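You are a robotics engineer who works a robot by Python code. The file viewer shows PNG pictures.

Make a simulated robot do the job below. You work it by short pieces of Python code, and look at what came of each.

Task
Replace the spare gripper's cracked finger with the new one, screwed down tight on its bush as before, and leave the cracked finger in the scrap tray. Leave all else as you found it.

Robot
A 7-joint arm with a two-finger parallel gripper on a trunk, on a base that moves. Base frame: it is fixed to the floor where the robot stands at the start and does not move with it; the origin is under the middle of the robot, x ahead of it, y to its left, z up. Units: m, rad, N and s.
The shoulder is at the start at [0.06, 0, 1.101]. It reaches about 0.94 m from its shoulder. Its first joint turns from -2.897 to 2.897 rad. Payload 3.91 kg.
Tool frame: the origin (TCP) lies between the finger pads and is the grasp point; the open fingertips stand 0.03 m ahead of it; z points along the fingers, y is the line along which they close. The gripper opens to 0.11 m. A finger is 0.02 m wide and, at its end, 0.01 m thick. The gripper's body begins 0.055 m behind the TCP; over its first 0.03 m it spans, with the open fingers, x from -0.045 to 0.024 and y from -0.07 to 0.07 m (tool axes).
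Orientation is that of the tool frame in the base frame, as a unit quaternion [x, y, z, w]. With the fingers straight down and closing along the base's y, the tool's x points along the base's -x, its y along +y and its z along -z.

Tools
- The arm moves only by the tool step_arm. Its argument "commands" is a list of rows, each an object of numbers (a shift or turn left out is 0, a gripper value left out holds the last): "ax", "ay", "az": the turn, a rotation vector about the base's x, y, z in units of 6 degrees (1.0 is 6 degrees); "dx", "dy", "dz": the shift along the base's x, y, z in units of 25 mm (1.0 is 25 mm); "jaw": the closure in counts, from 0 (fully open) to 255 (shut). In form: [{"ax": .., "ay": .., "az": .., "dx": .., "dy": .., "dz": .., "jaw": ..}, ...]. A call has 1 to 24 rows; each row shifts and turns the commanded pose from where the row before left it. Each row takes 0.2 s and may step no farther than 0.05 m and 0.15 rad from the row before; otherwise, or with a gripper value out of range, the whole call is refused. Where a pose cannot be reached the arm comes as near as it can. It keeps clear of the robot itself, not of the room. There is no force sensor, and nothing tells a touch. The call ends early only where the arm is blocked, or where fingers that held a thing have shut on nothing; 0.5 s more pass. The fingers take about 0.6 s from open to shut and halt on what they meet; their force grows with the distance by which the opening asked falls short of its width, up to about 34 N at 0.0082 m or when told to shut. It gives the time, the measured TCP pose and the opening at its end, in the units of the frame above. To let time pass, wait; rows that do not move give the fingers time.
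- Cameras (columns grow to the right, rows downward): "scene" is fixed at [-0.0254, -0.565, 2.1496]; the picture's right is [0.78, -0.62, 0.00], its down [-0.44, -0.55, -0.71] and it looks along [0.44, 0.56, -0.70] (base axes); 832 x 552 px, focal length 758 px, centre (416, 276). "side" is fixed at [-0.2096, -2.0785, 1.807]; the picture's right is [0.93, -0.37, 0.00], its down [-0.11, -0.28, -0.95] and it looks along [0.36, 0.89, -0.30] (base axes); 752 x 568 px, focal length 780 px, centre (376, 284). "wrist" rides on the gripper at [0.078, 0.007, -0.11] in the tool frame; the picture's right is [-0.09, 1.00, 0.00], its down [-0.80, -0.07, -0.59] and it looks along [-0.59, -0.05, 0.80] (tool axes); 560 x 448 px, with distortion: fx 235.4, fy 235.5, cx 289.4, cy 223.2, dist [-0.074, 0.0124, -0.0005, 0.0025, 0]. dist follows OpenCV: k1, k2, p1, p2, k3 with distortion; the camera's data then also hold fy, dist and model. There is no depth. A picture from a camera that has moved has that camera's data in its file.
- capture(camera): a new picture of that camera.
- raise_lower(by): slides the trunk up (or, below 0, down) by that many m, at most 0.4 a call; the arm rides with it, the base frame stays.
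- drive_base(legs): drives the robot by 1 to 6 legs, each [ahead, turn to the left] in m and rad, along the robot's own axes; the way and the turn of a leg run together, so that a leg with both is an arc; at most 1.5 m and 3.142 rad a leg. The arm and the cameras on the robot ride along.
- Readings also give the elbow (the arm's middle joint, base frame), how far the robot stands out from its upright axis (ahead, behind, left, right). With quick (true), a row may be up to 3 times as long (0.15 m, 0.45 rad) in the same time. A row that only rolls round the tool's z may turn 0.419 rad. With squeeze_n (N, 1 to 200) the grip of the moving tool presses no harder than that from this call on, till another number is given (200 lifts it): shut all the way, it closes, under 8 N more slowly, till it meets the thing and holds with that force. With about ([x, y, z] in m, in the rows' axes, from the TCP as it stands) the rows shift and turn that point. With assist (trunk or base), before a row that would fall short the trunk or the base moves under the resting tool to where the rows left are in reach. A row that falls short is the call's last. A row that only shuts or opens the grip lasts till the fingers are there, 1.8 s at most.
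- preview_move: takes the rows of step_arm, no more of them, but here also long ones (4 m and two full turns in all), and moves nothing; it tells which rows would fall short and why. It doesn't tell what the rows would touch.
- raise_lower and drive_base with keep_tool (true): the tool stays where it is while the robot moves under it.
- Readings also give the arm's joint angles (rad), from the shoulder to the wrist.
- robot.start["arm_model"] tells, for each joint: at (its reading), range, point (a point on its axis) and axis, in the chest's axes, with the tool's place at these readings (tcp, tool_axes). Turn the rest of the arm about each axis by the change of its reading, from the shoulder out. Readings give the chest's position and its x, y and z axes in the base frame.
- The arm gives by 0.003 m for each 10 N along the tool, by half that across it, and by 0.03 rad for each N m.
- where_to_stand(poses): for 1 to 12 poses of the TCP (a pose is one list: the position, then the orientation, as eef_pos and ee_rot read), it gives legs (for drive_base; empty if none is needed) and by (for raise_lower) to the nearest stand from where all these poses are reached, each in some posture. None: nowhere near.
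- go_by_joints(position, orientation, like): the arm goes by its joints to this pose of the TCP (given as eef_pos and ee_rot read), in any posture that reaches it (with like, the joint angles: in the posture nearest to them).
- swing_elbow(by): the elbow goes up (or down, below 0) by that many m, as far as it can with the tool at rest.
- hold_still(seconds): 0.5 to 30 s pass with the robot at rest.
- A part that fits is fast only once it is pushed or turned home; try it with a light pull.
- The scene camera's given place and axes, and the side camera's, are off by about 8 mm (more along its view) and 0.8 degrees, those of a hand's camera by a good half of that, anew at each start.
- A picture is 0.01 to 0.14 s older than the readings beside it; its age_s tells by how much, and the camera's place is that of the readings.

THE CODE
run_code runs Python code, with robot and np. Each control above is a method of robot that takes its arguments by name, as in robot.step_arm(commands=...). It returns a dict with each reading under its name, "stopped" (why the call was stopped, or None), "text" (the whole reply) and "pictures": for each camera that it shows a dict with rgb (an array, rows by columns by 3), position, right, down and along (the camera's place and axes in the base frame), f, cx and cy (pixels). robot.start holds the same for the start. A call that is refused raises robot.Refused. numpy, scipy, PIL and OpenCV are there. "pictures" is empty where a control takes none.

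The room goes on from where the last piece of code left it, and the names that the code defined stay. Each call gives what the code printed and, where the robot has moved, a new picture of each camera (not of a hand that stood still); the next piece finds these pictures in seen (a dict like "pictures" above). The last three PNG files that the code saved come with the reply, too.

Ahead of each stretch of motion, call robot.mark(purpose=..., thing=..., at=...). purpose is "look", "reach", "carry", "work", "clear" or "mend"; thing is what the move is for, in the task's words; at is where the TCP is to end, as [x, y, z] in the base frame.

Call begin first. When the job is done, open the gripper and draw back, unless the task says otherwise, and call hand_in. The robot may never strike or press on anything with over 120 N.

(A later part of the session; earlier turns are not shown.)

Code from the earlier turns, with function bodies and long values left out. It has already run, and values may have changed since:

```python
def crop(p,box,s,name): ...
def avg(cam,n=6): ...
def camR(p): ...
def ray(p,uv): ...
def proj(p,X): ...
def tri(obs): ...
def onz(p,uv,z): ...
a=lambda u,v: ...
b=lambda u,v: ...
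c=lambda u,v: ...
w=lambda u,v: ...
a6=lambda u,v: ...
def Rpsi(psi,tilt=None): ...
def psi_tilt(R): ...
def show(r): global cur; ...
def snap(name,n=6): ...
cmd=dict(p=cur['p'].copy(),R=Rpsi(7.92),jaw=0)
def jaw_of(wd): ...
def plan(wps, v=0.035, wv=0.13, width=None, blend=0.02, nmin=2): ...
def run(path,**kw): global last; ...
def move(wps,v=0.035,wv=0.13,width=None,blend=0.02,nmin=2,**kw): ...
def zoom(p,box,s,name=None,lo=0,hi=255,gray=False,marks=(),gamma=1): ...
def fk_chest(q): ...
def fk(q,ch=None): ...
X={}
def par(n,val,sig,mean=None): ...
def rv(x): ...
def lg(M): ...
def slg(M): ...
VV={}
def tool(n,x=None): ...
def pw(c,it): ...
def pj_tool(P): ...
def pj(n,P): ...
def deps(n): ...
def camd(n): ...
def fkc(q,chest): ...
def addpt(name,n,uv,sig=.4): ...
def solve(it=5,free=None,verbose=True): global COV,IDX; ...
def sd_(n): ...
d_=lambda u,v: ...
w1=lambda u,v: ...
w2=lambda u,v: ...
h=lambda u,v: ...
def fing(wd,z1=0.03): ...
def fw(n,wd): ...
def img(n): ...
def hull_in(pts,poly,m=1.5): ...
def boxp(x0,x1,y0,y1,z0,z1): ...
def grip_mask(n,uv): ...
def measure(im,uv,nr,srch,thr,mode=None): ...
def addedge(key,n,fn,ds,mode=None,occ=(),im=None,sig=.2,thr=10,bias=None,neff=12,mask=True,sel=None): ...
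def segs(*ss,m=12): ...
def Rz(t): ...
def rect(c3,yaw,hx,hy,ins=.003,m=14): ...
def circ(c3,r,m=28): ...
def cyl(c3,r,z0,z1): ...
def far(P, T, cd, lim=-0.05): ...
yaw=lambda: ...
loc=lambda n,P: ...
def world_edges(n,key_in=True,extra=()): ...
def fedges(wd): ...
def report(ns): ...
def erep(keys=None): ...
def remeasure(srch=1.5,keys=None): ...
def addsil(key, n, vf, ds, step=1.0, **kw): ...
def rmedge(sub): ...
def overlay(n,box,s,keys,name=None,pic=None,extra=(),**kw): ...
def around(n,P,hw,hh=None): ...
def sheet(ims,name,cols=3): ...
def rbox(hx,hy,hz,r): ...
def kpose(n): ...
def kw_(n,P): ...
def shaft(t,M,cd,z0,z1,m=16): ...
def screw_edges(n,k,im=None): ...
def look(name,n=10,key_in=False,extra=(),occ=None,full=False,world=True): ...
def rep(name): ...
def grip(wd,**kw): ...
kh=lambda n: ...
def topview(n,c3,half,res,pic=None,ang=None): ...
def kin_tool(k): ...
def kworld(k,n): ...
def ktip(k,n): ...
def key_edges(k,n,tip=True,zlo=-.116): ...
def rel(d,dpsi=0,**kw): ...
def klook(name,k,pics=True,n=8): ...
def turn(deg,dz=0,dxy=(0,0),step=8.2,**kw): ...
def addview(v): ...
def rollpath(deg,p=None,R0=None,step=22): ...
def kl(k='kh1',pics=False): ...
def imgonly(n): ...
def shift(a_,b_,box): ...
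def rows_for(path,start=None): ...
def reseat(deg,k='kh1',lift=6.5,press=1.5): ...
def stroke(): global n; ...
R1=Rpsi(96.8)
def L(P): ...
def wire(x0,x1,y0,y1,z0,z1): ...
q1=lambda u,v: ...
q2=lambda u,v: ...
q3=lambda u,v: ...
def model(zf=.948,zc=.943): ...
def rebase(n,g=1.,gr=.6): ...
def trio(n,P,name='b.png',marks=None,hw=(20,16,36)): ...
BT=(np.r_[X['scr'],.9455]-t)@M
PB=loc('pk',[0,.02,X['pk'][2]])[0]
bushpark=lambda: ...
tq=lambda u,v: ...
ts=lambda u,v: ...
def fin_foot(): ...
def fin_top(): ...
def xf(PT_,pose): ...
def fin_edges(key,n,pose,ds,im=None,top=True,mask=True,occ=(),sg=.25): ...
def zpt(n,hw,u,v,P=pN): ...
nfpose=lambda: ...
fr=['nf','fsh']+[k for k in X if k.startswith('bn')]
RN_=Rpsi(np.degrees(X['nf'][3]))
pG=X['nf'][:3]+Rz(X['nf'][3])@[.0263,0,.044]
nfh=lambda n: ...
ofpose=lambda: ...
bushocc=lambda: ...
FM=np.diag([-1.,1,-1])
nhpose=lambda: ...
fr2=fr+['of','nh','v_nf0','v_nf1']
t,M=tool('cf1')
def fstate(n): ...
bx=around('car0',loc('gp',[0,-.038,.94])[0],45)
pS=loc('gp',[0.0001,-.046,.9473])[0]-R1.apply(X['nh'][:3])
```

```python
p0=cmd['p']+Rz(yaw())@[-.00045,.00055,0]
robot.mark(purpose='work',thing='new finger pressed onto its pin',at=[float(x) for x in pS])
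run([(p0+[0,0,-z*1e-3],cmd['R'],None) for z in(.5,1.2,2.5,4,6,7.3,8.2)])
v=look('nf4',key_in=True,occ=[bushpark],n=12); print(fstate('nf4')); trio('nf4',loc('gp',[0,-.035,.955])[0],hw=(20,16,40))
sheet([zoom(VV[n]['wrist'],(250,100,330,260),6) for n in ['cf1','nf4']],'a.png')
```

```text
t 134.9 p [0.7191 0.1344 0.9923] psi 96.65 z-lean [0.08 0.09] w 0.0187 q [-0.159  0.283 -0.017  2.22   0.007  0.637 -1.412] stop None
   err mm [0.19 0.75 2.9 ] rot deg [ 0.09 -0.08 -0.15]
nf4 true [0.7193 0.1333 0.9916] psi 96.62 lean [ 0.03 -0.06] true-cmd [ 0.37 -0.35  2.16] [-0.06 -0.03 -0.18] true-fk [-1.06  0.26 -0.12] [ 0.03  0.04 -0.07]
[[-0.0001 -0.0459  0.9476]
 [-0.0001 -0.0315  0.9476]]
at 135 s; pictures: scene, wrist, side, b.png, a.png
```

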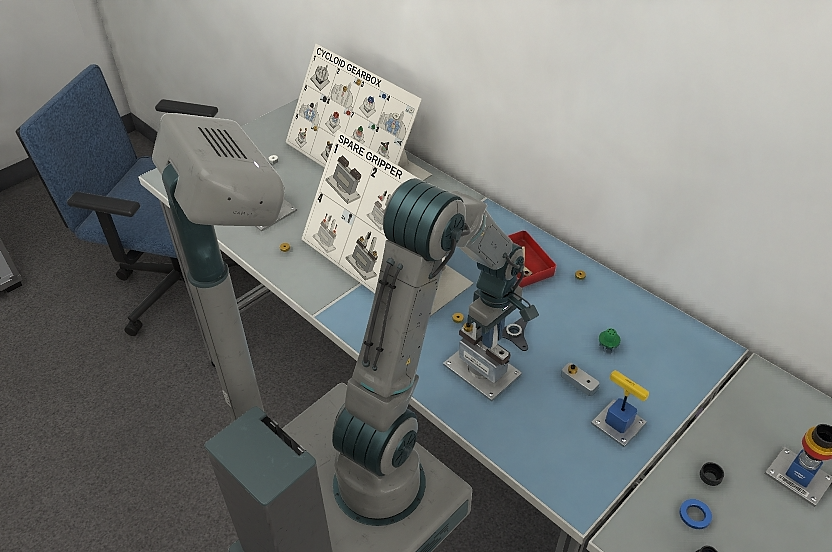

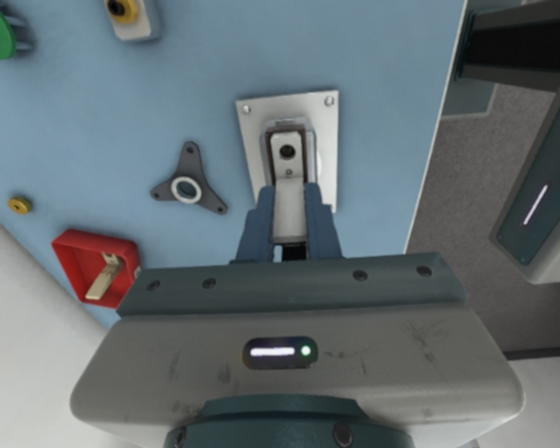

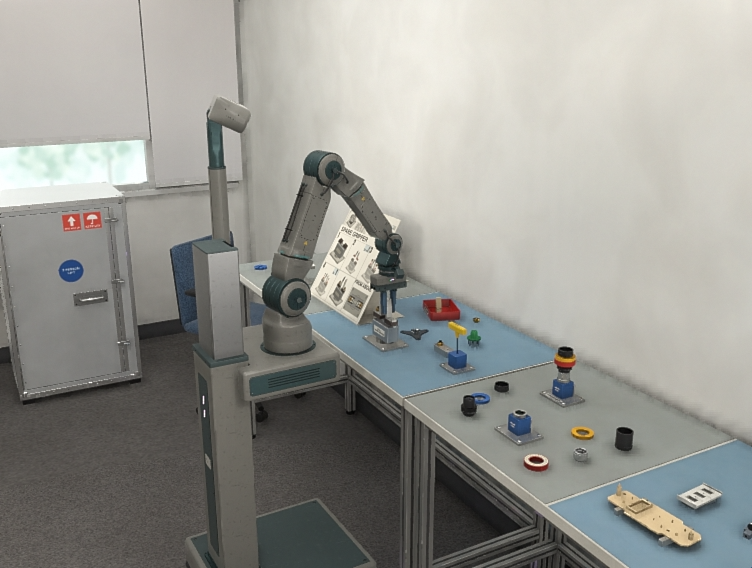

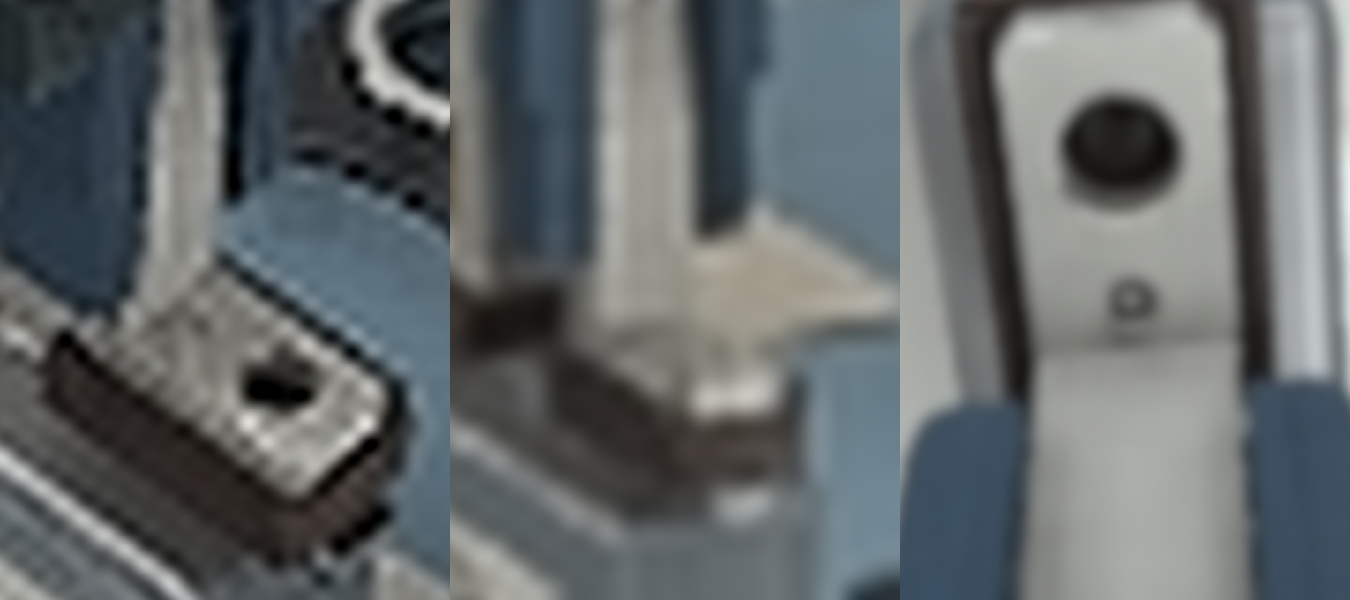

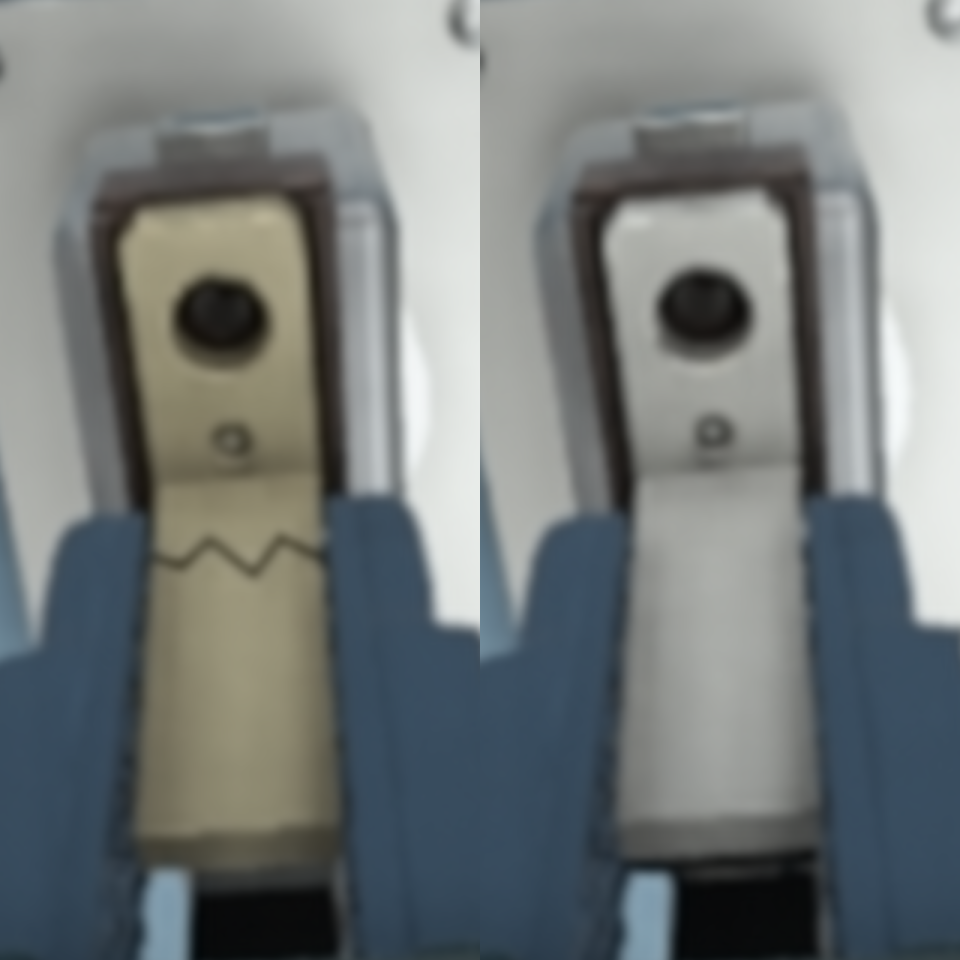

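```python
rel([0,0,-3],v=.0015)
v=look('nf5',key_in=True,occ=[bushpark],n=12); print(fstate('nf5'), imgonly('nf4')[0],imgonly('nf5')[0],imgonly('cf1')[0])
sheet([zoom(VV[n]['wrist'],(250,100,330,260),6) for n in ['nf4','nf5']],'a.png')
```

```text
t 135.9 p [0.719  0.1344 0.9923] psi 96.65 z-lean [0.16 0.01] w 0.0187 q [-0.161  0.284 -0.019  2.22   0.005  0.637 -1.41 ] stop None
   err mm [0.09 0.75 5.9 ] rot deg [ 0.01 -0.16 -0.15]
nf5 true [0.7192 0.1334 0.9914] psi 96.63 lean [ 0.08 -0.13] true-cmd [ 0.3  -0.23  5.02] [-0.12 -0.08 -0.17] true-fk [-0.1   1.27  0.12] [ 0.08 -0.03 -0.04]
[[-0.0001 -0.0458  0.9475]
 [-0.0001 -0.0315  0.9474]] [0.7194 0.1335 0.9916] [0.7194 0.1335 0.9915] [0.7193 0.1328 0.9898]
at 136 s; pictures: scene, wrist, side, a.png
```

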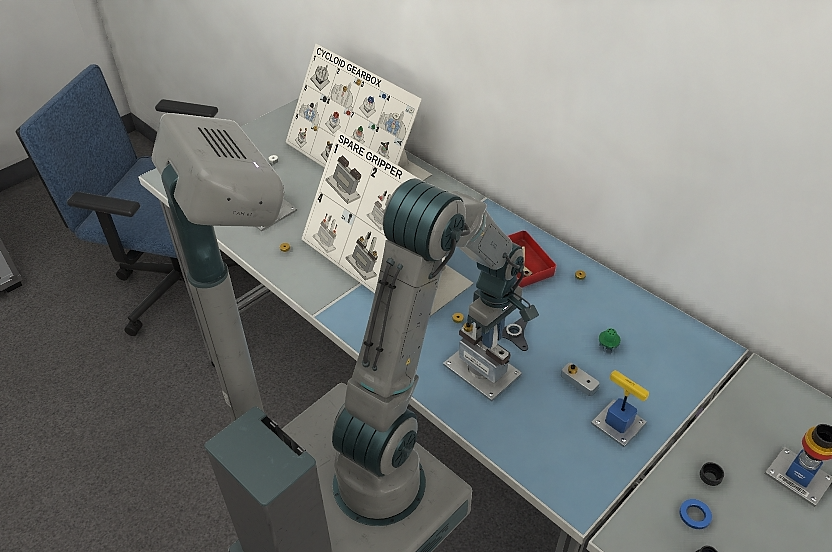

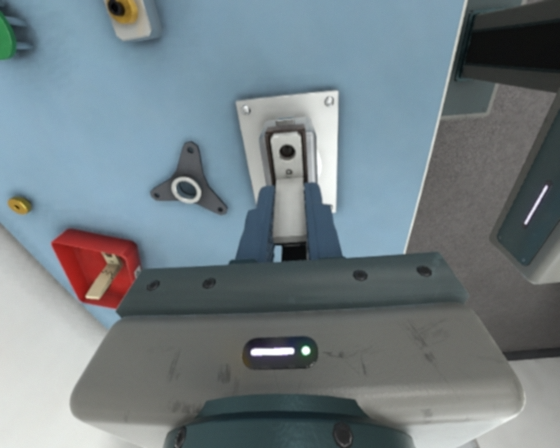

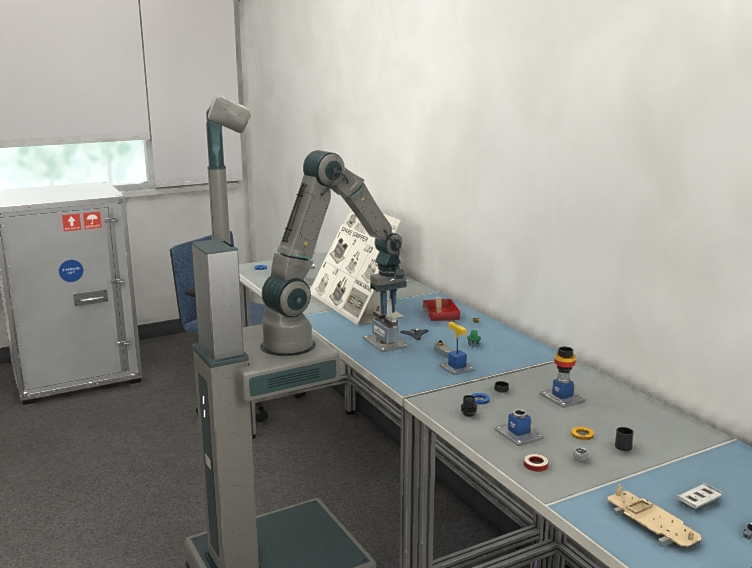

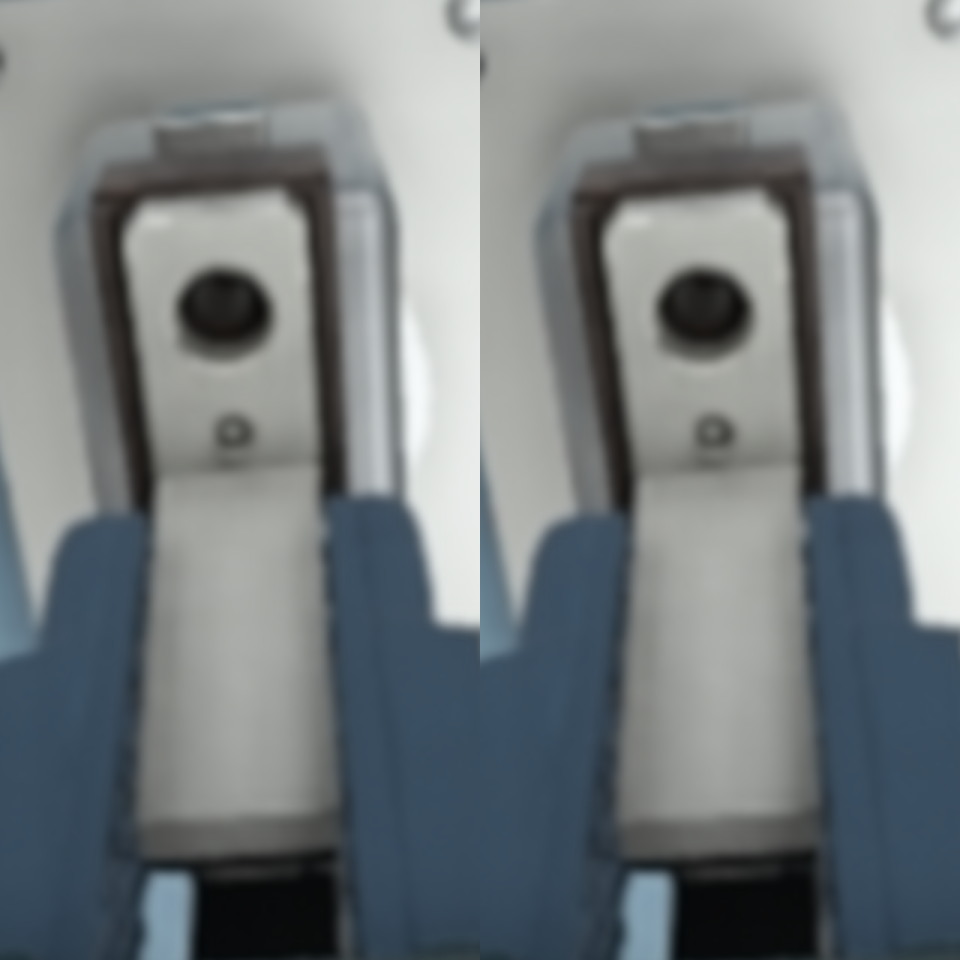

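```python
robot.mark(purpose='clear',thing='new finger',at=[float(x) for x in loc('gp',[0,-.07,1.005])[0]])
p_=cmd['p']+[0,0,.0042]
run([(p_,cmd['R'],None),(p_,cmd['R'],None),(p_,cmd['R'],jaw_of(.034))])
v=look('nf6',key_in=True,occ=[bushpark],n=12)
pP=PB+[0,0,.0325]
robot.mark(purpose='reach',thing='bush with its screw',at=[float(x) for x in pP])
move([(loc('gp',[0,-.045,1.0])[0],R1,.018),(loc('gp',[0.005,-.07,1.005])[0],R1),(loc('gp',[0.06,-.11,.995])[0],R1),(pP+[0,0,.04],R1),(pP+[0,0,.012],R1,.015)])
v=look('pb0',key_in=True,occ=[bushpark],n=12); trio('pb0',PB+[0,0,.01],marks=[circ(PB+[0,0,.008],.0095,40)[0],circ(PB+[0,0,.014],.005,30)[0]])
sheet([zoom(VV[n]['wrist'],(250,100,330,260),6) for n in ['cf0','nf6']],'a.png')
```

```text
t 136.8 p [0.7192 0.1339 0.9898] psi 96.65 z-lean [-0.08 -0.09] w 0.0337 q [-0.159  0.284 -0.017  2.22   0.007  0.637 -1.412] stop None
   err mm [ 0.29  0.25 -0.8 ] rot deg [-0.09  0.08 -0.15]
nf6 true [0.7194 0.1335 0.9904] psi 96.65 lean [-0.05 -0.14] true-cmd [ 0.48 -0.13 -0.2 ] [-0.14  0.05 -0.15] true-fk [-0.65 -0.89 -0.8 ] [-0.03  0.06 -0.04]
t 139.3 p [0.8537 0.0192 0.9134] psi 96.65 z-lean [-0.09  0.08] w 0.0337 q [ 0.105  0.661 -0.07   1.845  0.072  0.639 -1.765] stop None
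   err mm [-0.27  1.78  0.09] rot deg [ 0.08  0.09 -0.15]
pb0 true [0.8542 0.0175 0.9134] psi 96.71 lean [-0.   -0.03] true-cmd [0.25 0.11 0.05] [-0.03  0.   -0.09] true-fk [-0.59 -0.9  -1.05] [ 0.05 -0.08  0.15]
at 139 s; pictures: scene, wrist, side, b.png, a.png
```

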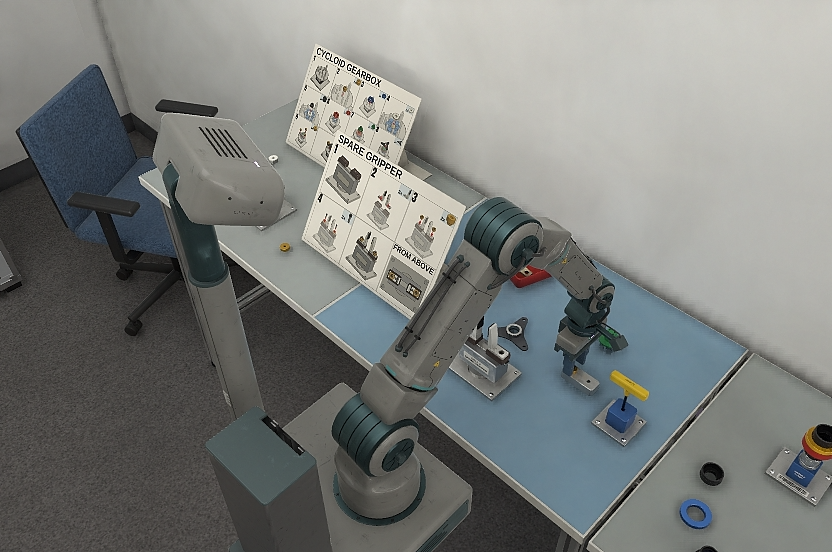

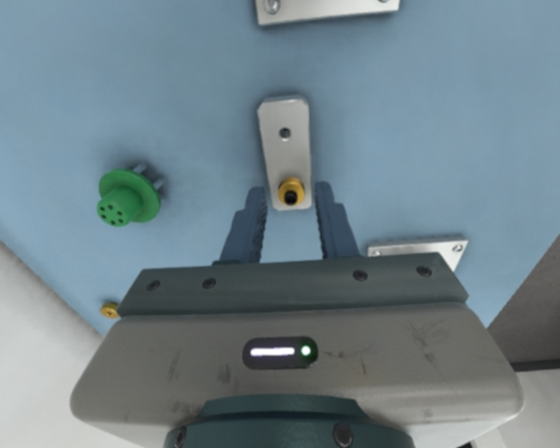

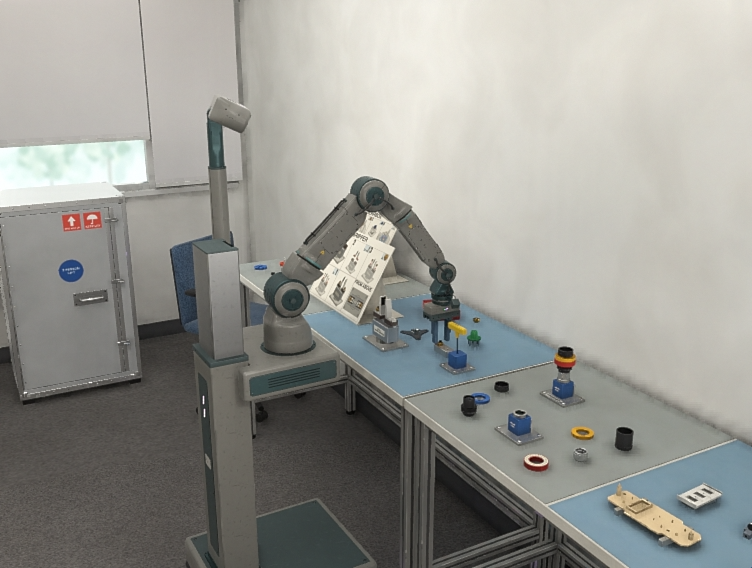

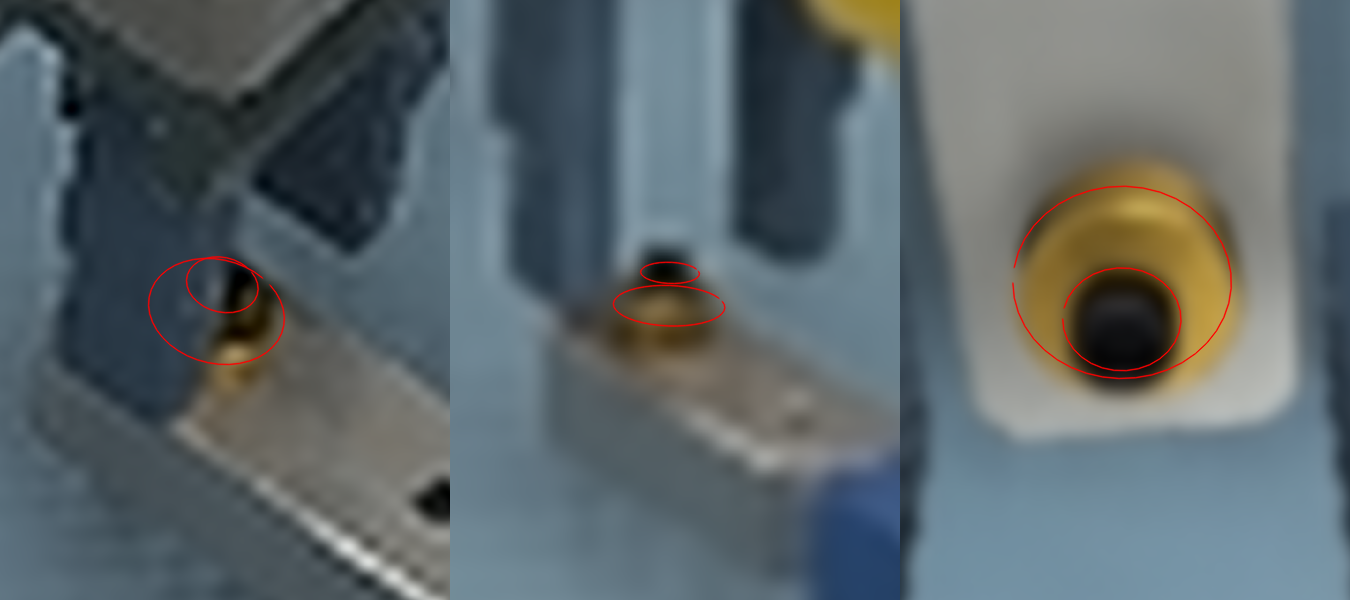

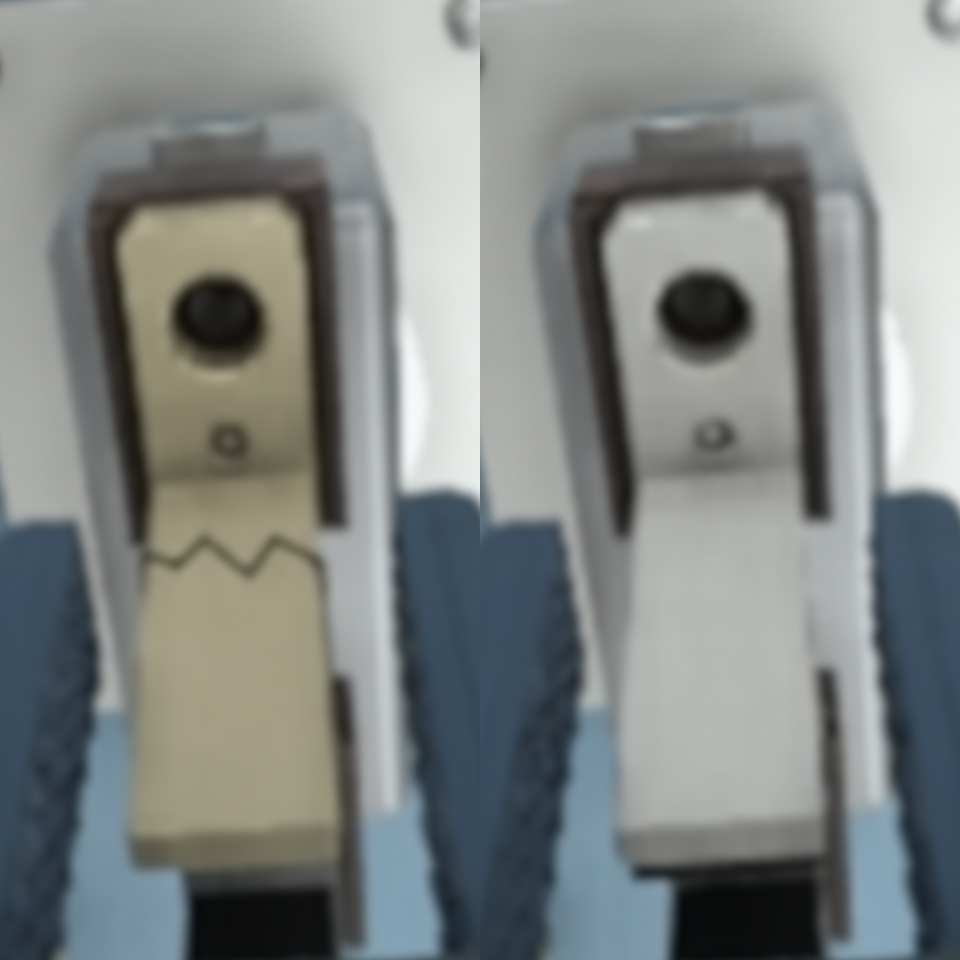

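```python
pP=np.array([.8532,.0180,.9012])
move([(pP,R1)],v=.006,width=.028)
v=look('pb1',key_in=True,occ=[bushpark],n=12)
grip(0)
v=look('pb2',key_in=True,occ=[bushpark],n=12)
sheet([zoom(VV[n]['wrist'],(265,170,315,230),7) for n in ['bush3','park1','pb1','pb2']],'a.png',4)
```

```text
t 140.3 p [0.853  0.0195 0.9017] psi 96.65 z-lean [-0.09  0.08] w 0.0296 q [ 0.106  0.682 -0.066  1.848  0.072  0.613 -1.765] stop None
   err mm [-0.2  1.5  0.5] rot deg [ 0.08  0.09 -0.15]
pb1 true [0.853 0.018 0.902] psi 96.74 lean [0.   0.01] true-cmd [-0.24  0.03  0.78] [ 0.01 -0.   -0.06] true-fk [-1.73 -1.28 -1.15] [0.09 0.02 0.06]
t 140.9 p [0.8532 0.0197 0.9018] psi 96.65 z-lean [-0.09  0.08] w 0.0183 q [ 0.106  0.682 -0.066  1.848  0.072  0.613 -1.763] stop None
   err mm [-0.   1.7  0.6] rot deg [ 0.08  0.09 -0.15]
pb2 true [0.8534 0.0185 0.9016] psi 96.72 lean [0.01 0.02] true-cmd [0.17 0.5  0.37] [ 0.02 -0.01 -0.08] true-fk [-1.42 -0.91 -1.57] [0.11 0.01 0.16]
at 141 s; pictures: scene, wrist, side, a.png
```

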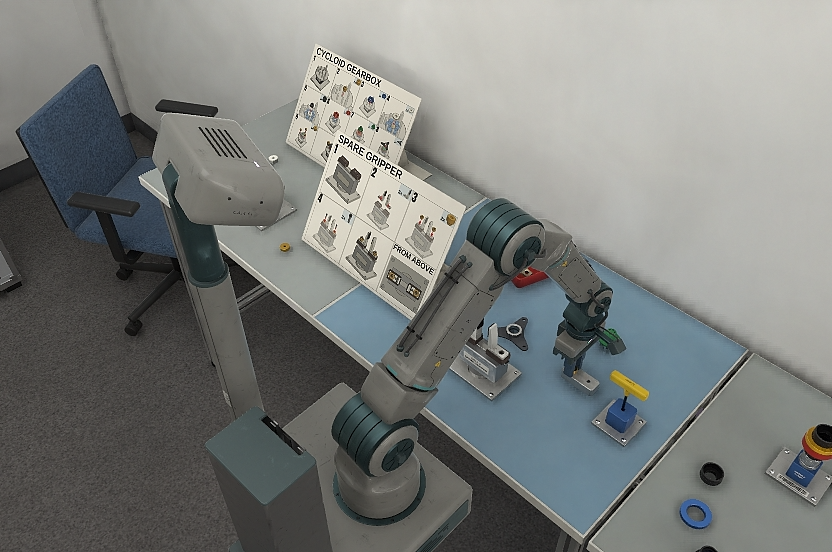

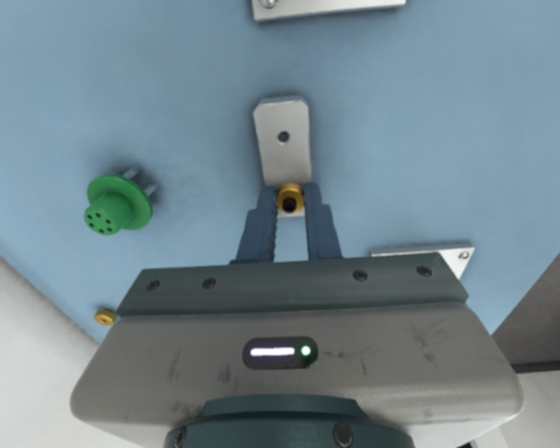

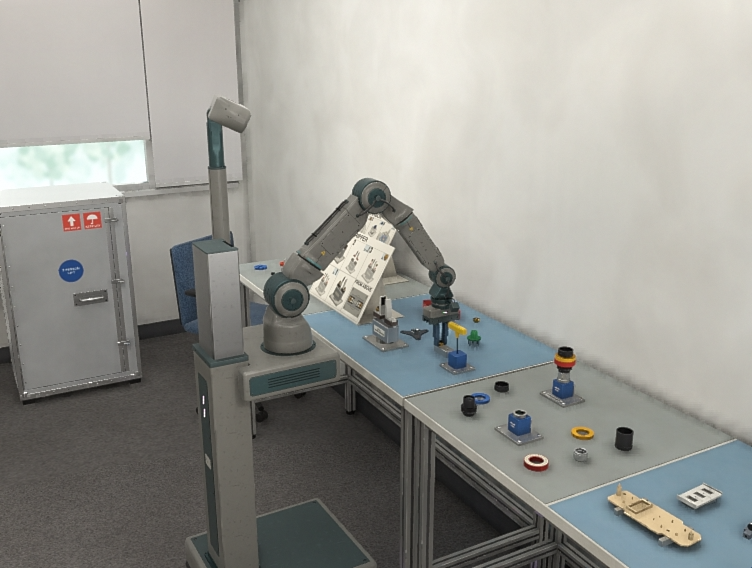

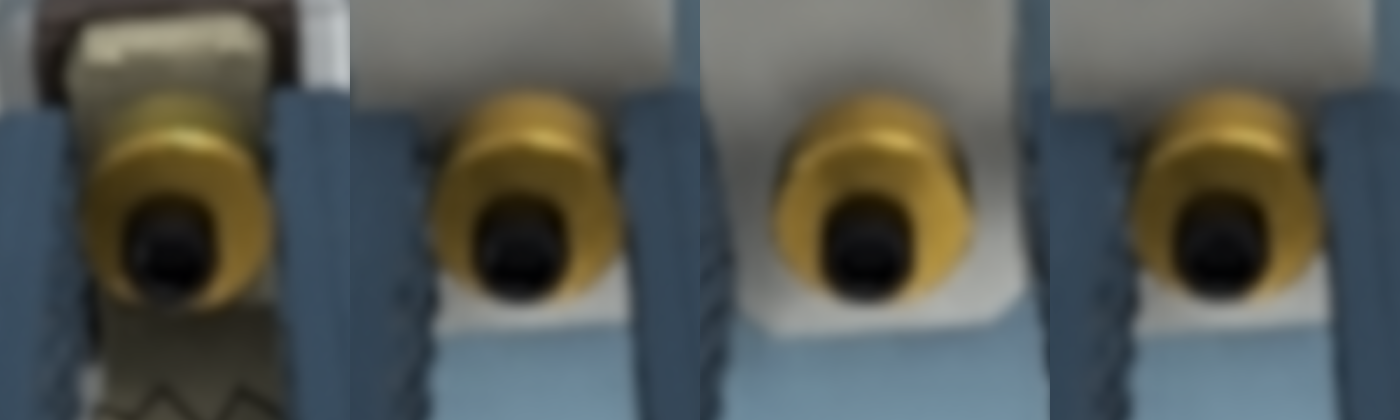

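```python
pB=np.r_[X['scr'],.9455]-R1.apply(BT)
robot.mark(purpose='carry',thing='bush with its screw into the new finger',at=[float(x) for x in pB])
move([(pP+[0,0,.035],R1,.014),([0.79,0.06,1.008],R1),(pB+[.006,-.004,.03],R1),(pB+[0,0,.016],R1,.01)])
bocc=lambda n:(lambda:cyl(tool(n)[0],.01,tool(n)[0][2]-.034,tool(n)[0][2]-.016))
v=look('pb3',key_in=True,occ=[bocc('pb3')],n=12)
def bstate(n): t,M=tool(n); return (t+M@BT-np.r_[X['scr'],.9455])*1e3
print(bstate('pb3')); trio('pb3',[*X['scr'],.958])
```

```text
t 143.5 p [0.7224 0.1087 0.9952] psi 96.73 z-lean [ 0. -0.] w 0.0183 q [-0.103  0.271 -0.031  2.227  0.014  0.644 -1.487] stop None
   err mm [-0.07  1.5   0.66] rot deg [-0.   -0.   -0.07]
pb3 true [0.7221 0.1076 0.9949] psi 96.69 lean [-0.05 -0.15] true-cmd [-0.39  0.4   0.4 ] [-0.15  0.05 -0.11] true-fk [-1.3  -1.04  0.12] [-0.07  0.01  0.01]
[-0.4194  0.3167 16.4009]
at 144 s; pictures: scene, wrist, side, b.png
```

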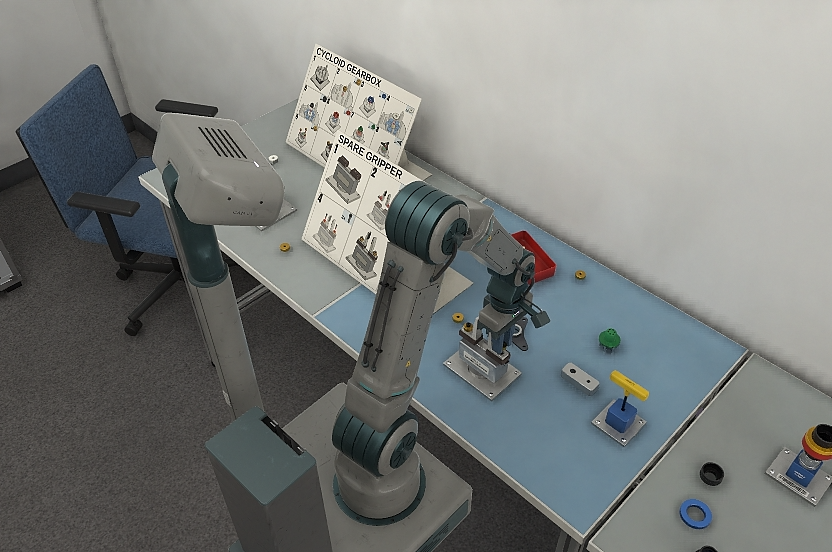

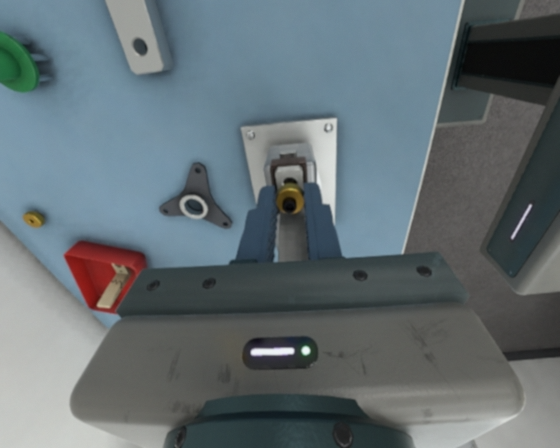

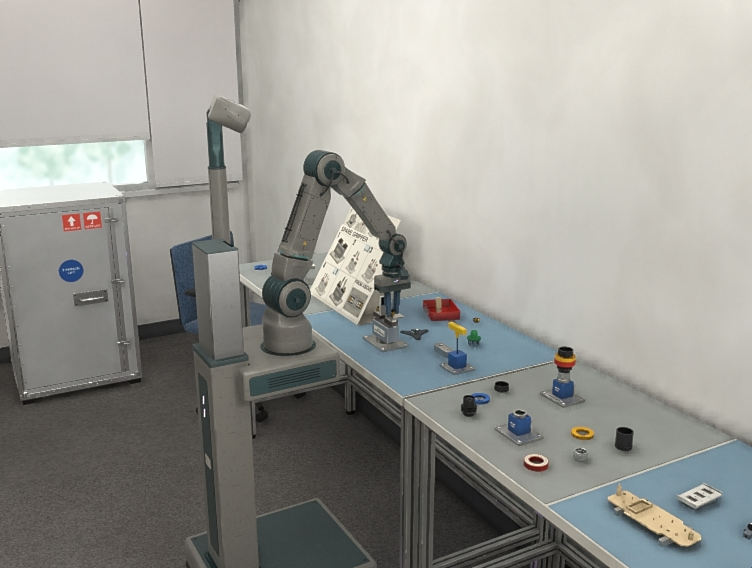

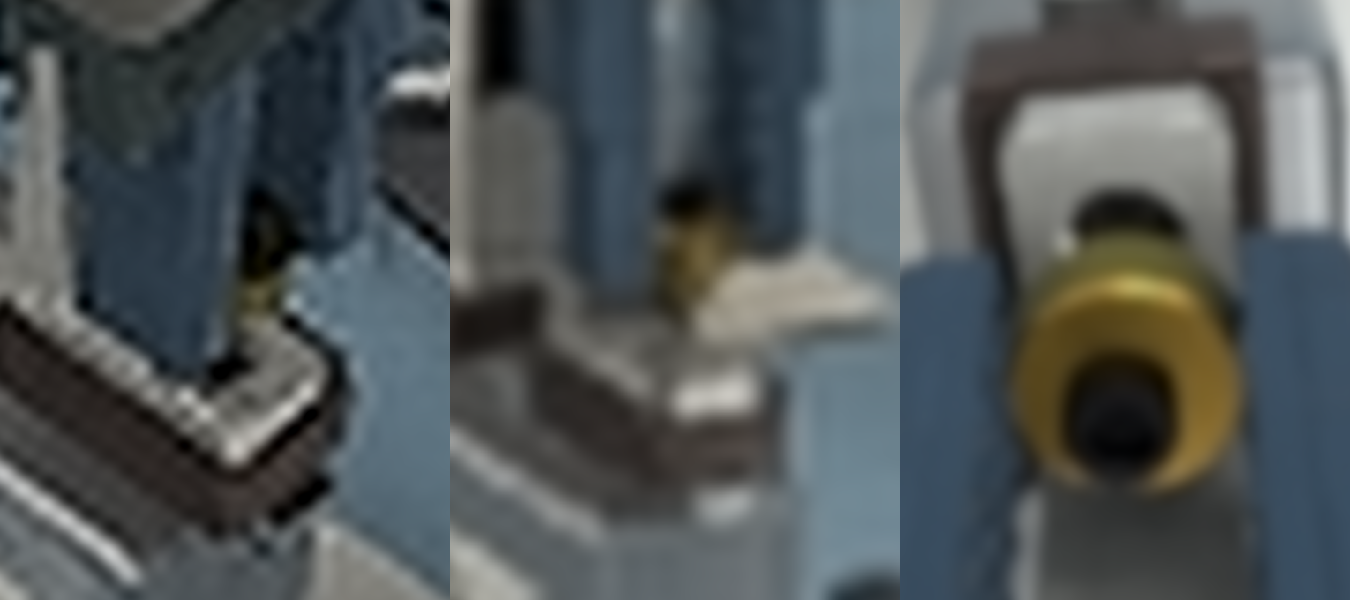

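```python
rel([.25,-.3,-9.5],v=.004)
v=look('pb4',key_in=True,occ=[bocc('pb4')],n=10); e=bstate('pb4'); print(e)
p0=cmd['p']+np.r_[-.8*(e[:2]-[-.1,0]),0]*1e-3
run([(p0+[0,0,-z*1e-3],cmd['R'],None) for z in np.linspace(.8,e[2]+2,6)])
v=look('pb5',key_in=True,occ=[bocc('pb5')],n=12); print(bstate('pb5')); trio('pb5',[*X['scr'],.955])
sheet([zoom(VV[n]['wrist'],(265,160,315,235),7) for n in ['bush3','pb4','bush2','pb5']],'a.png',4)
```

```text
t 144.8 p [0.7221 0.1082 0.9854] psi 96.65 z-lean [-0.01  0.16] w 0.0183 q [-0.099  0.29  -0.03   2.236  0.014  0.616 -1.489] stop None
   err mm [-0.62  1.3   0.36] rot deg [ 0.16  0.01 -0.15]
pb4 true [0.7228 0.1072 0.9854] psi 96.65 lean [-0.02 -0.14] true-cmd [0.06 0.31 0.34] [-0.14  0.02 -0.15] true-fk [-0.13 -0.06 -0.14] [-0.03 -0.02  0.03]
[ 0.2987 -0.0663  6.8396]
t 146.4 p [0.7233 0.1069 0.9798] psi 96.65 z-lean [ 0.09 -0.08] w 0.0183 q [-0.129  0.307 -0.065  2.238  0.035  0.599 -1.51 ] stop None
   err mm [ 0.9  -0.05  3.6 ] rot deg [-0.08 -0.09 -0.15]
pb5 true [0.723  0.1066 0.9791] psi 96.70 lean [-0.06 -0.1 ] true-cmd [ 0.59 -0.33  2.95] [-0.1   0.06 -0.1 ] true-fk [-0.49 -0.34  0.15] [-0.01 -0.06  0.07]
[ 0.4881 -0.6351  0.6066]
at 146 s; pictures: scene, wrist, side, b.png, a.png
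```

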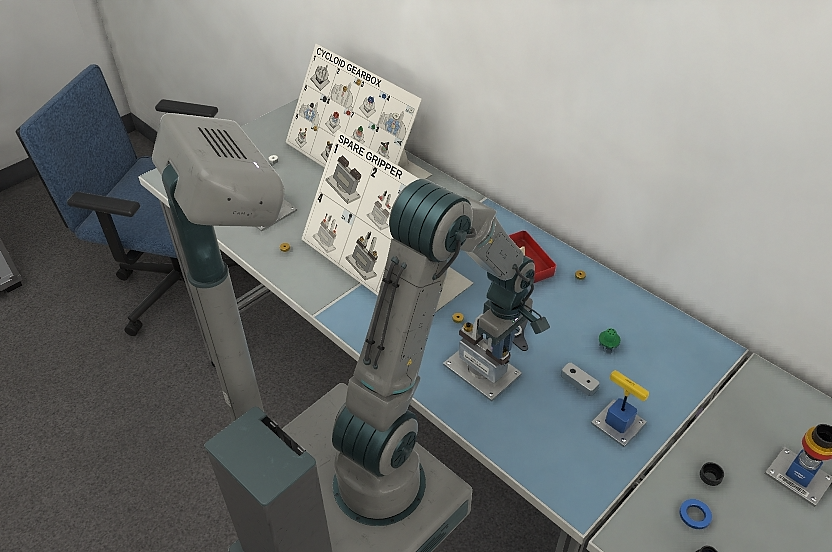

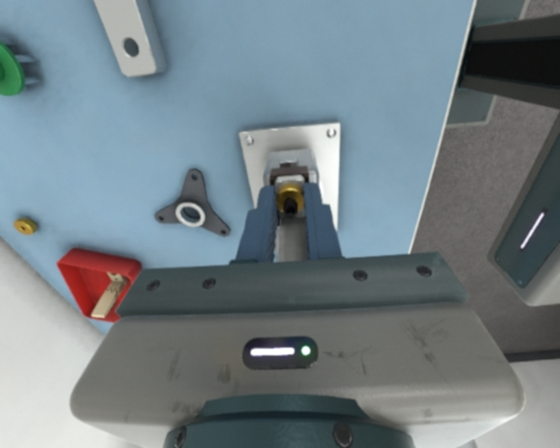

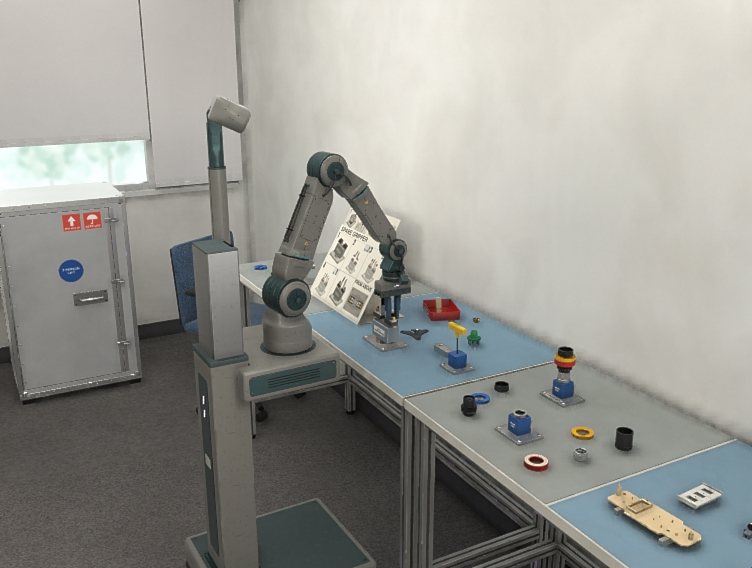

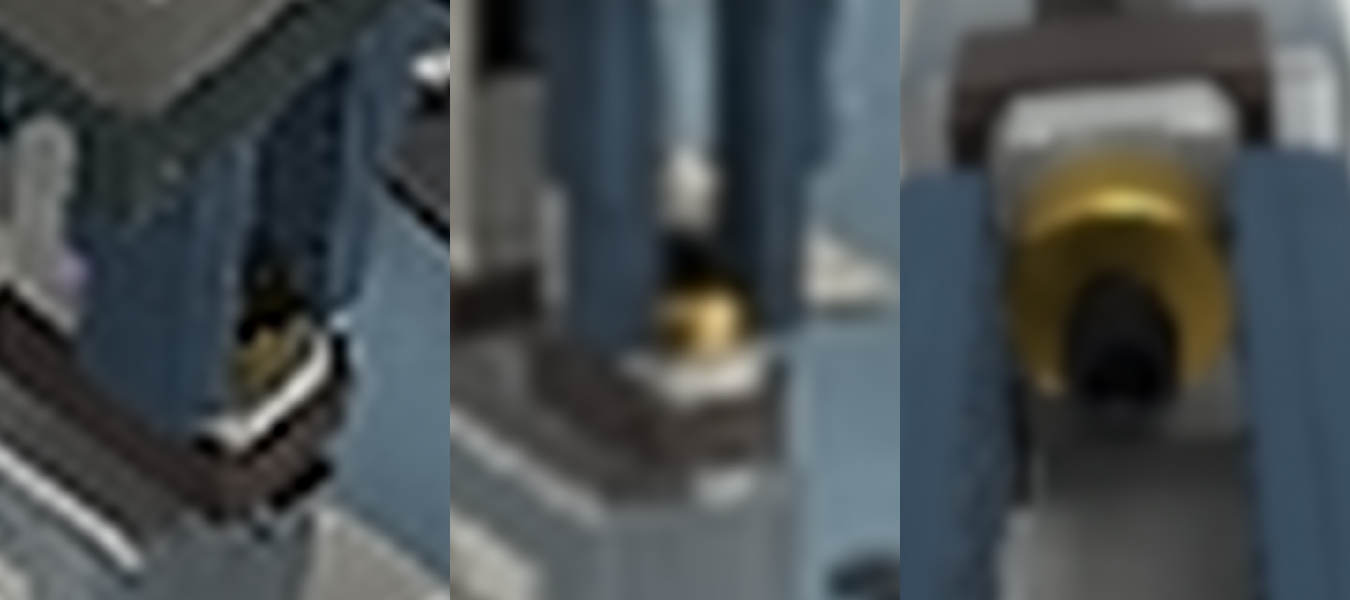

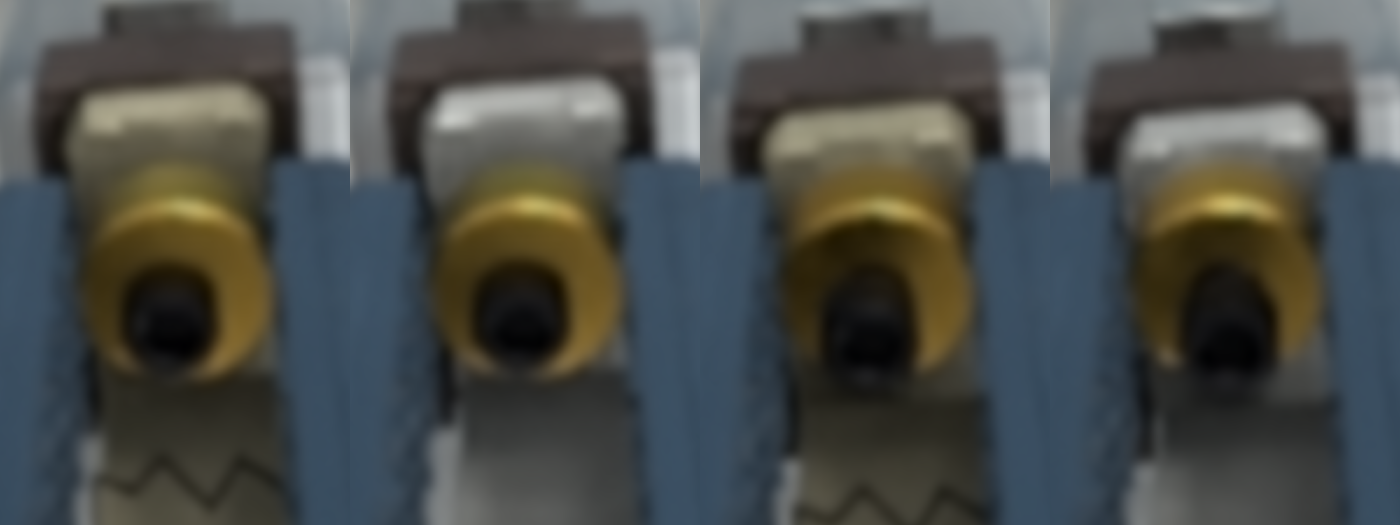

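```python
p0=cmd['p']
run([(p0+[-.0002,.0001,.0015],cmd['R'],None),(p0+[-.0004,.0002,.0021],cmd['R'],None),(p0+[-.0004,.0002,.0021],cmd['R'],None),(p0+[-.0004,.0002,.001],cmd['R'],None),(p0+[-.0004,.0002,-.0005],cmd['R'],None)])
v=look('pb6',key_in=True,occ=[bocc('pb6')],n=12); print(bstate('pb6')); trio('pb6',[*X['scr'],.955])
print([imgonly(n)[0] for n in ['bush2','pb5','pb6']])
sheet([zoom(VV[n]['wrist'],(265,160,315,235),9) for n in ['bush2','pb5','pb6']],'a.png',4)
```

```text
t 147.6 p [0.7233 0.107  0.9798] psi 96.65 z-lean [0.08 0.09] w 0.0183 q [-0.129  0.307 -0.065  2.238  0.035  0.599 -1.51 ] stop None
   err mm [ 1.3  -0.15  4.1 ] rot deg [ 0.09 -0.08 -0.15]
pb6 true [0.7231 0.1067 0.9791] psi 96.70 lean [-0.04 -0.08] true-cmd [ 1.08 -0.49  3.45] [-0.08  0.04 -0.1 ] true-fk [-0.21 -0.4   0.15] [ 0.01 -0.08  0.07]
[ 0.5844 -0.5794  0.6076]
[array([0.7223, 0.1073, 0.9787]), array([0.723 , 0.1068, 0.9792]), array([0.7231, 0.1068, 0.9792])]
at 148 s; pictures: scene, wrist, side, b.png, a.png
```

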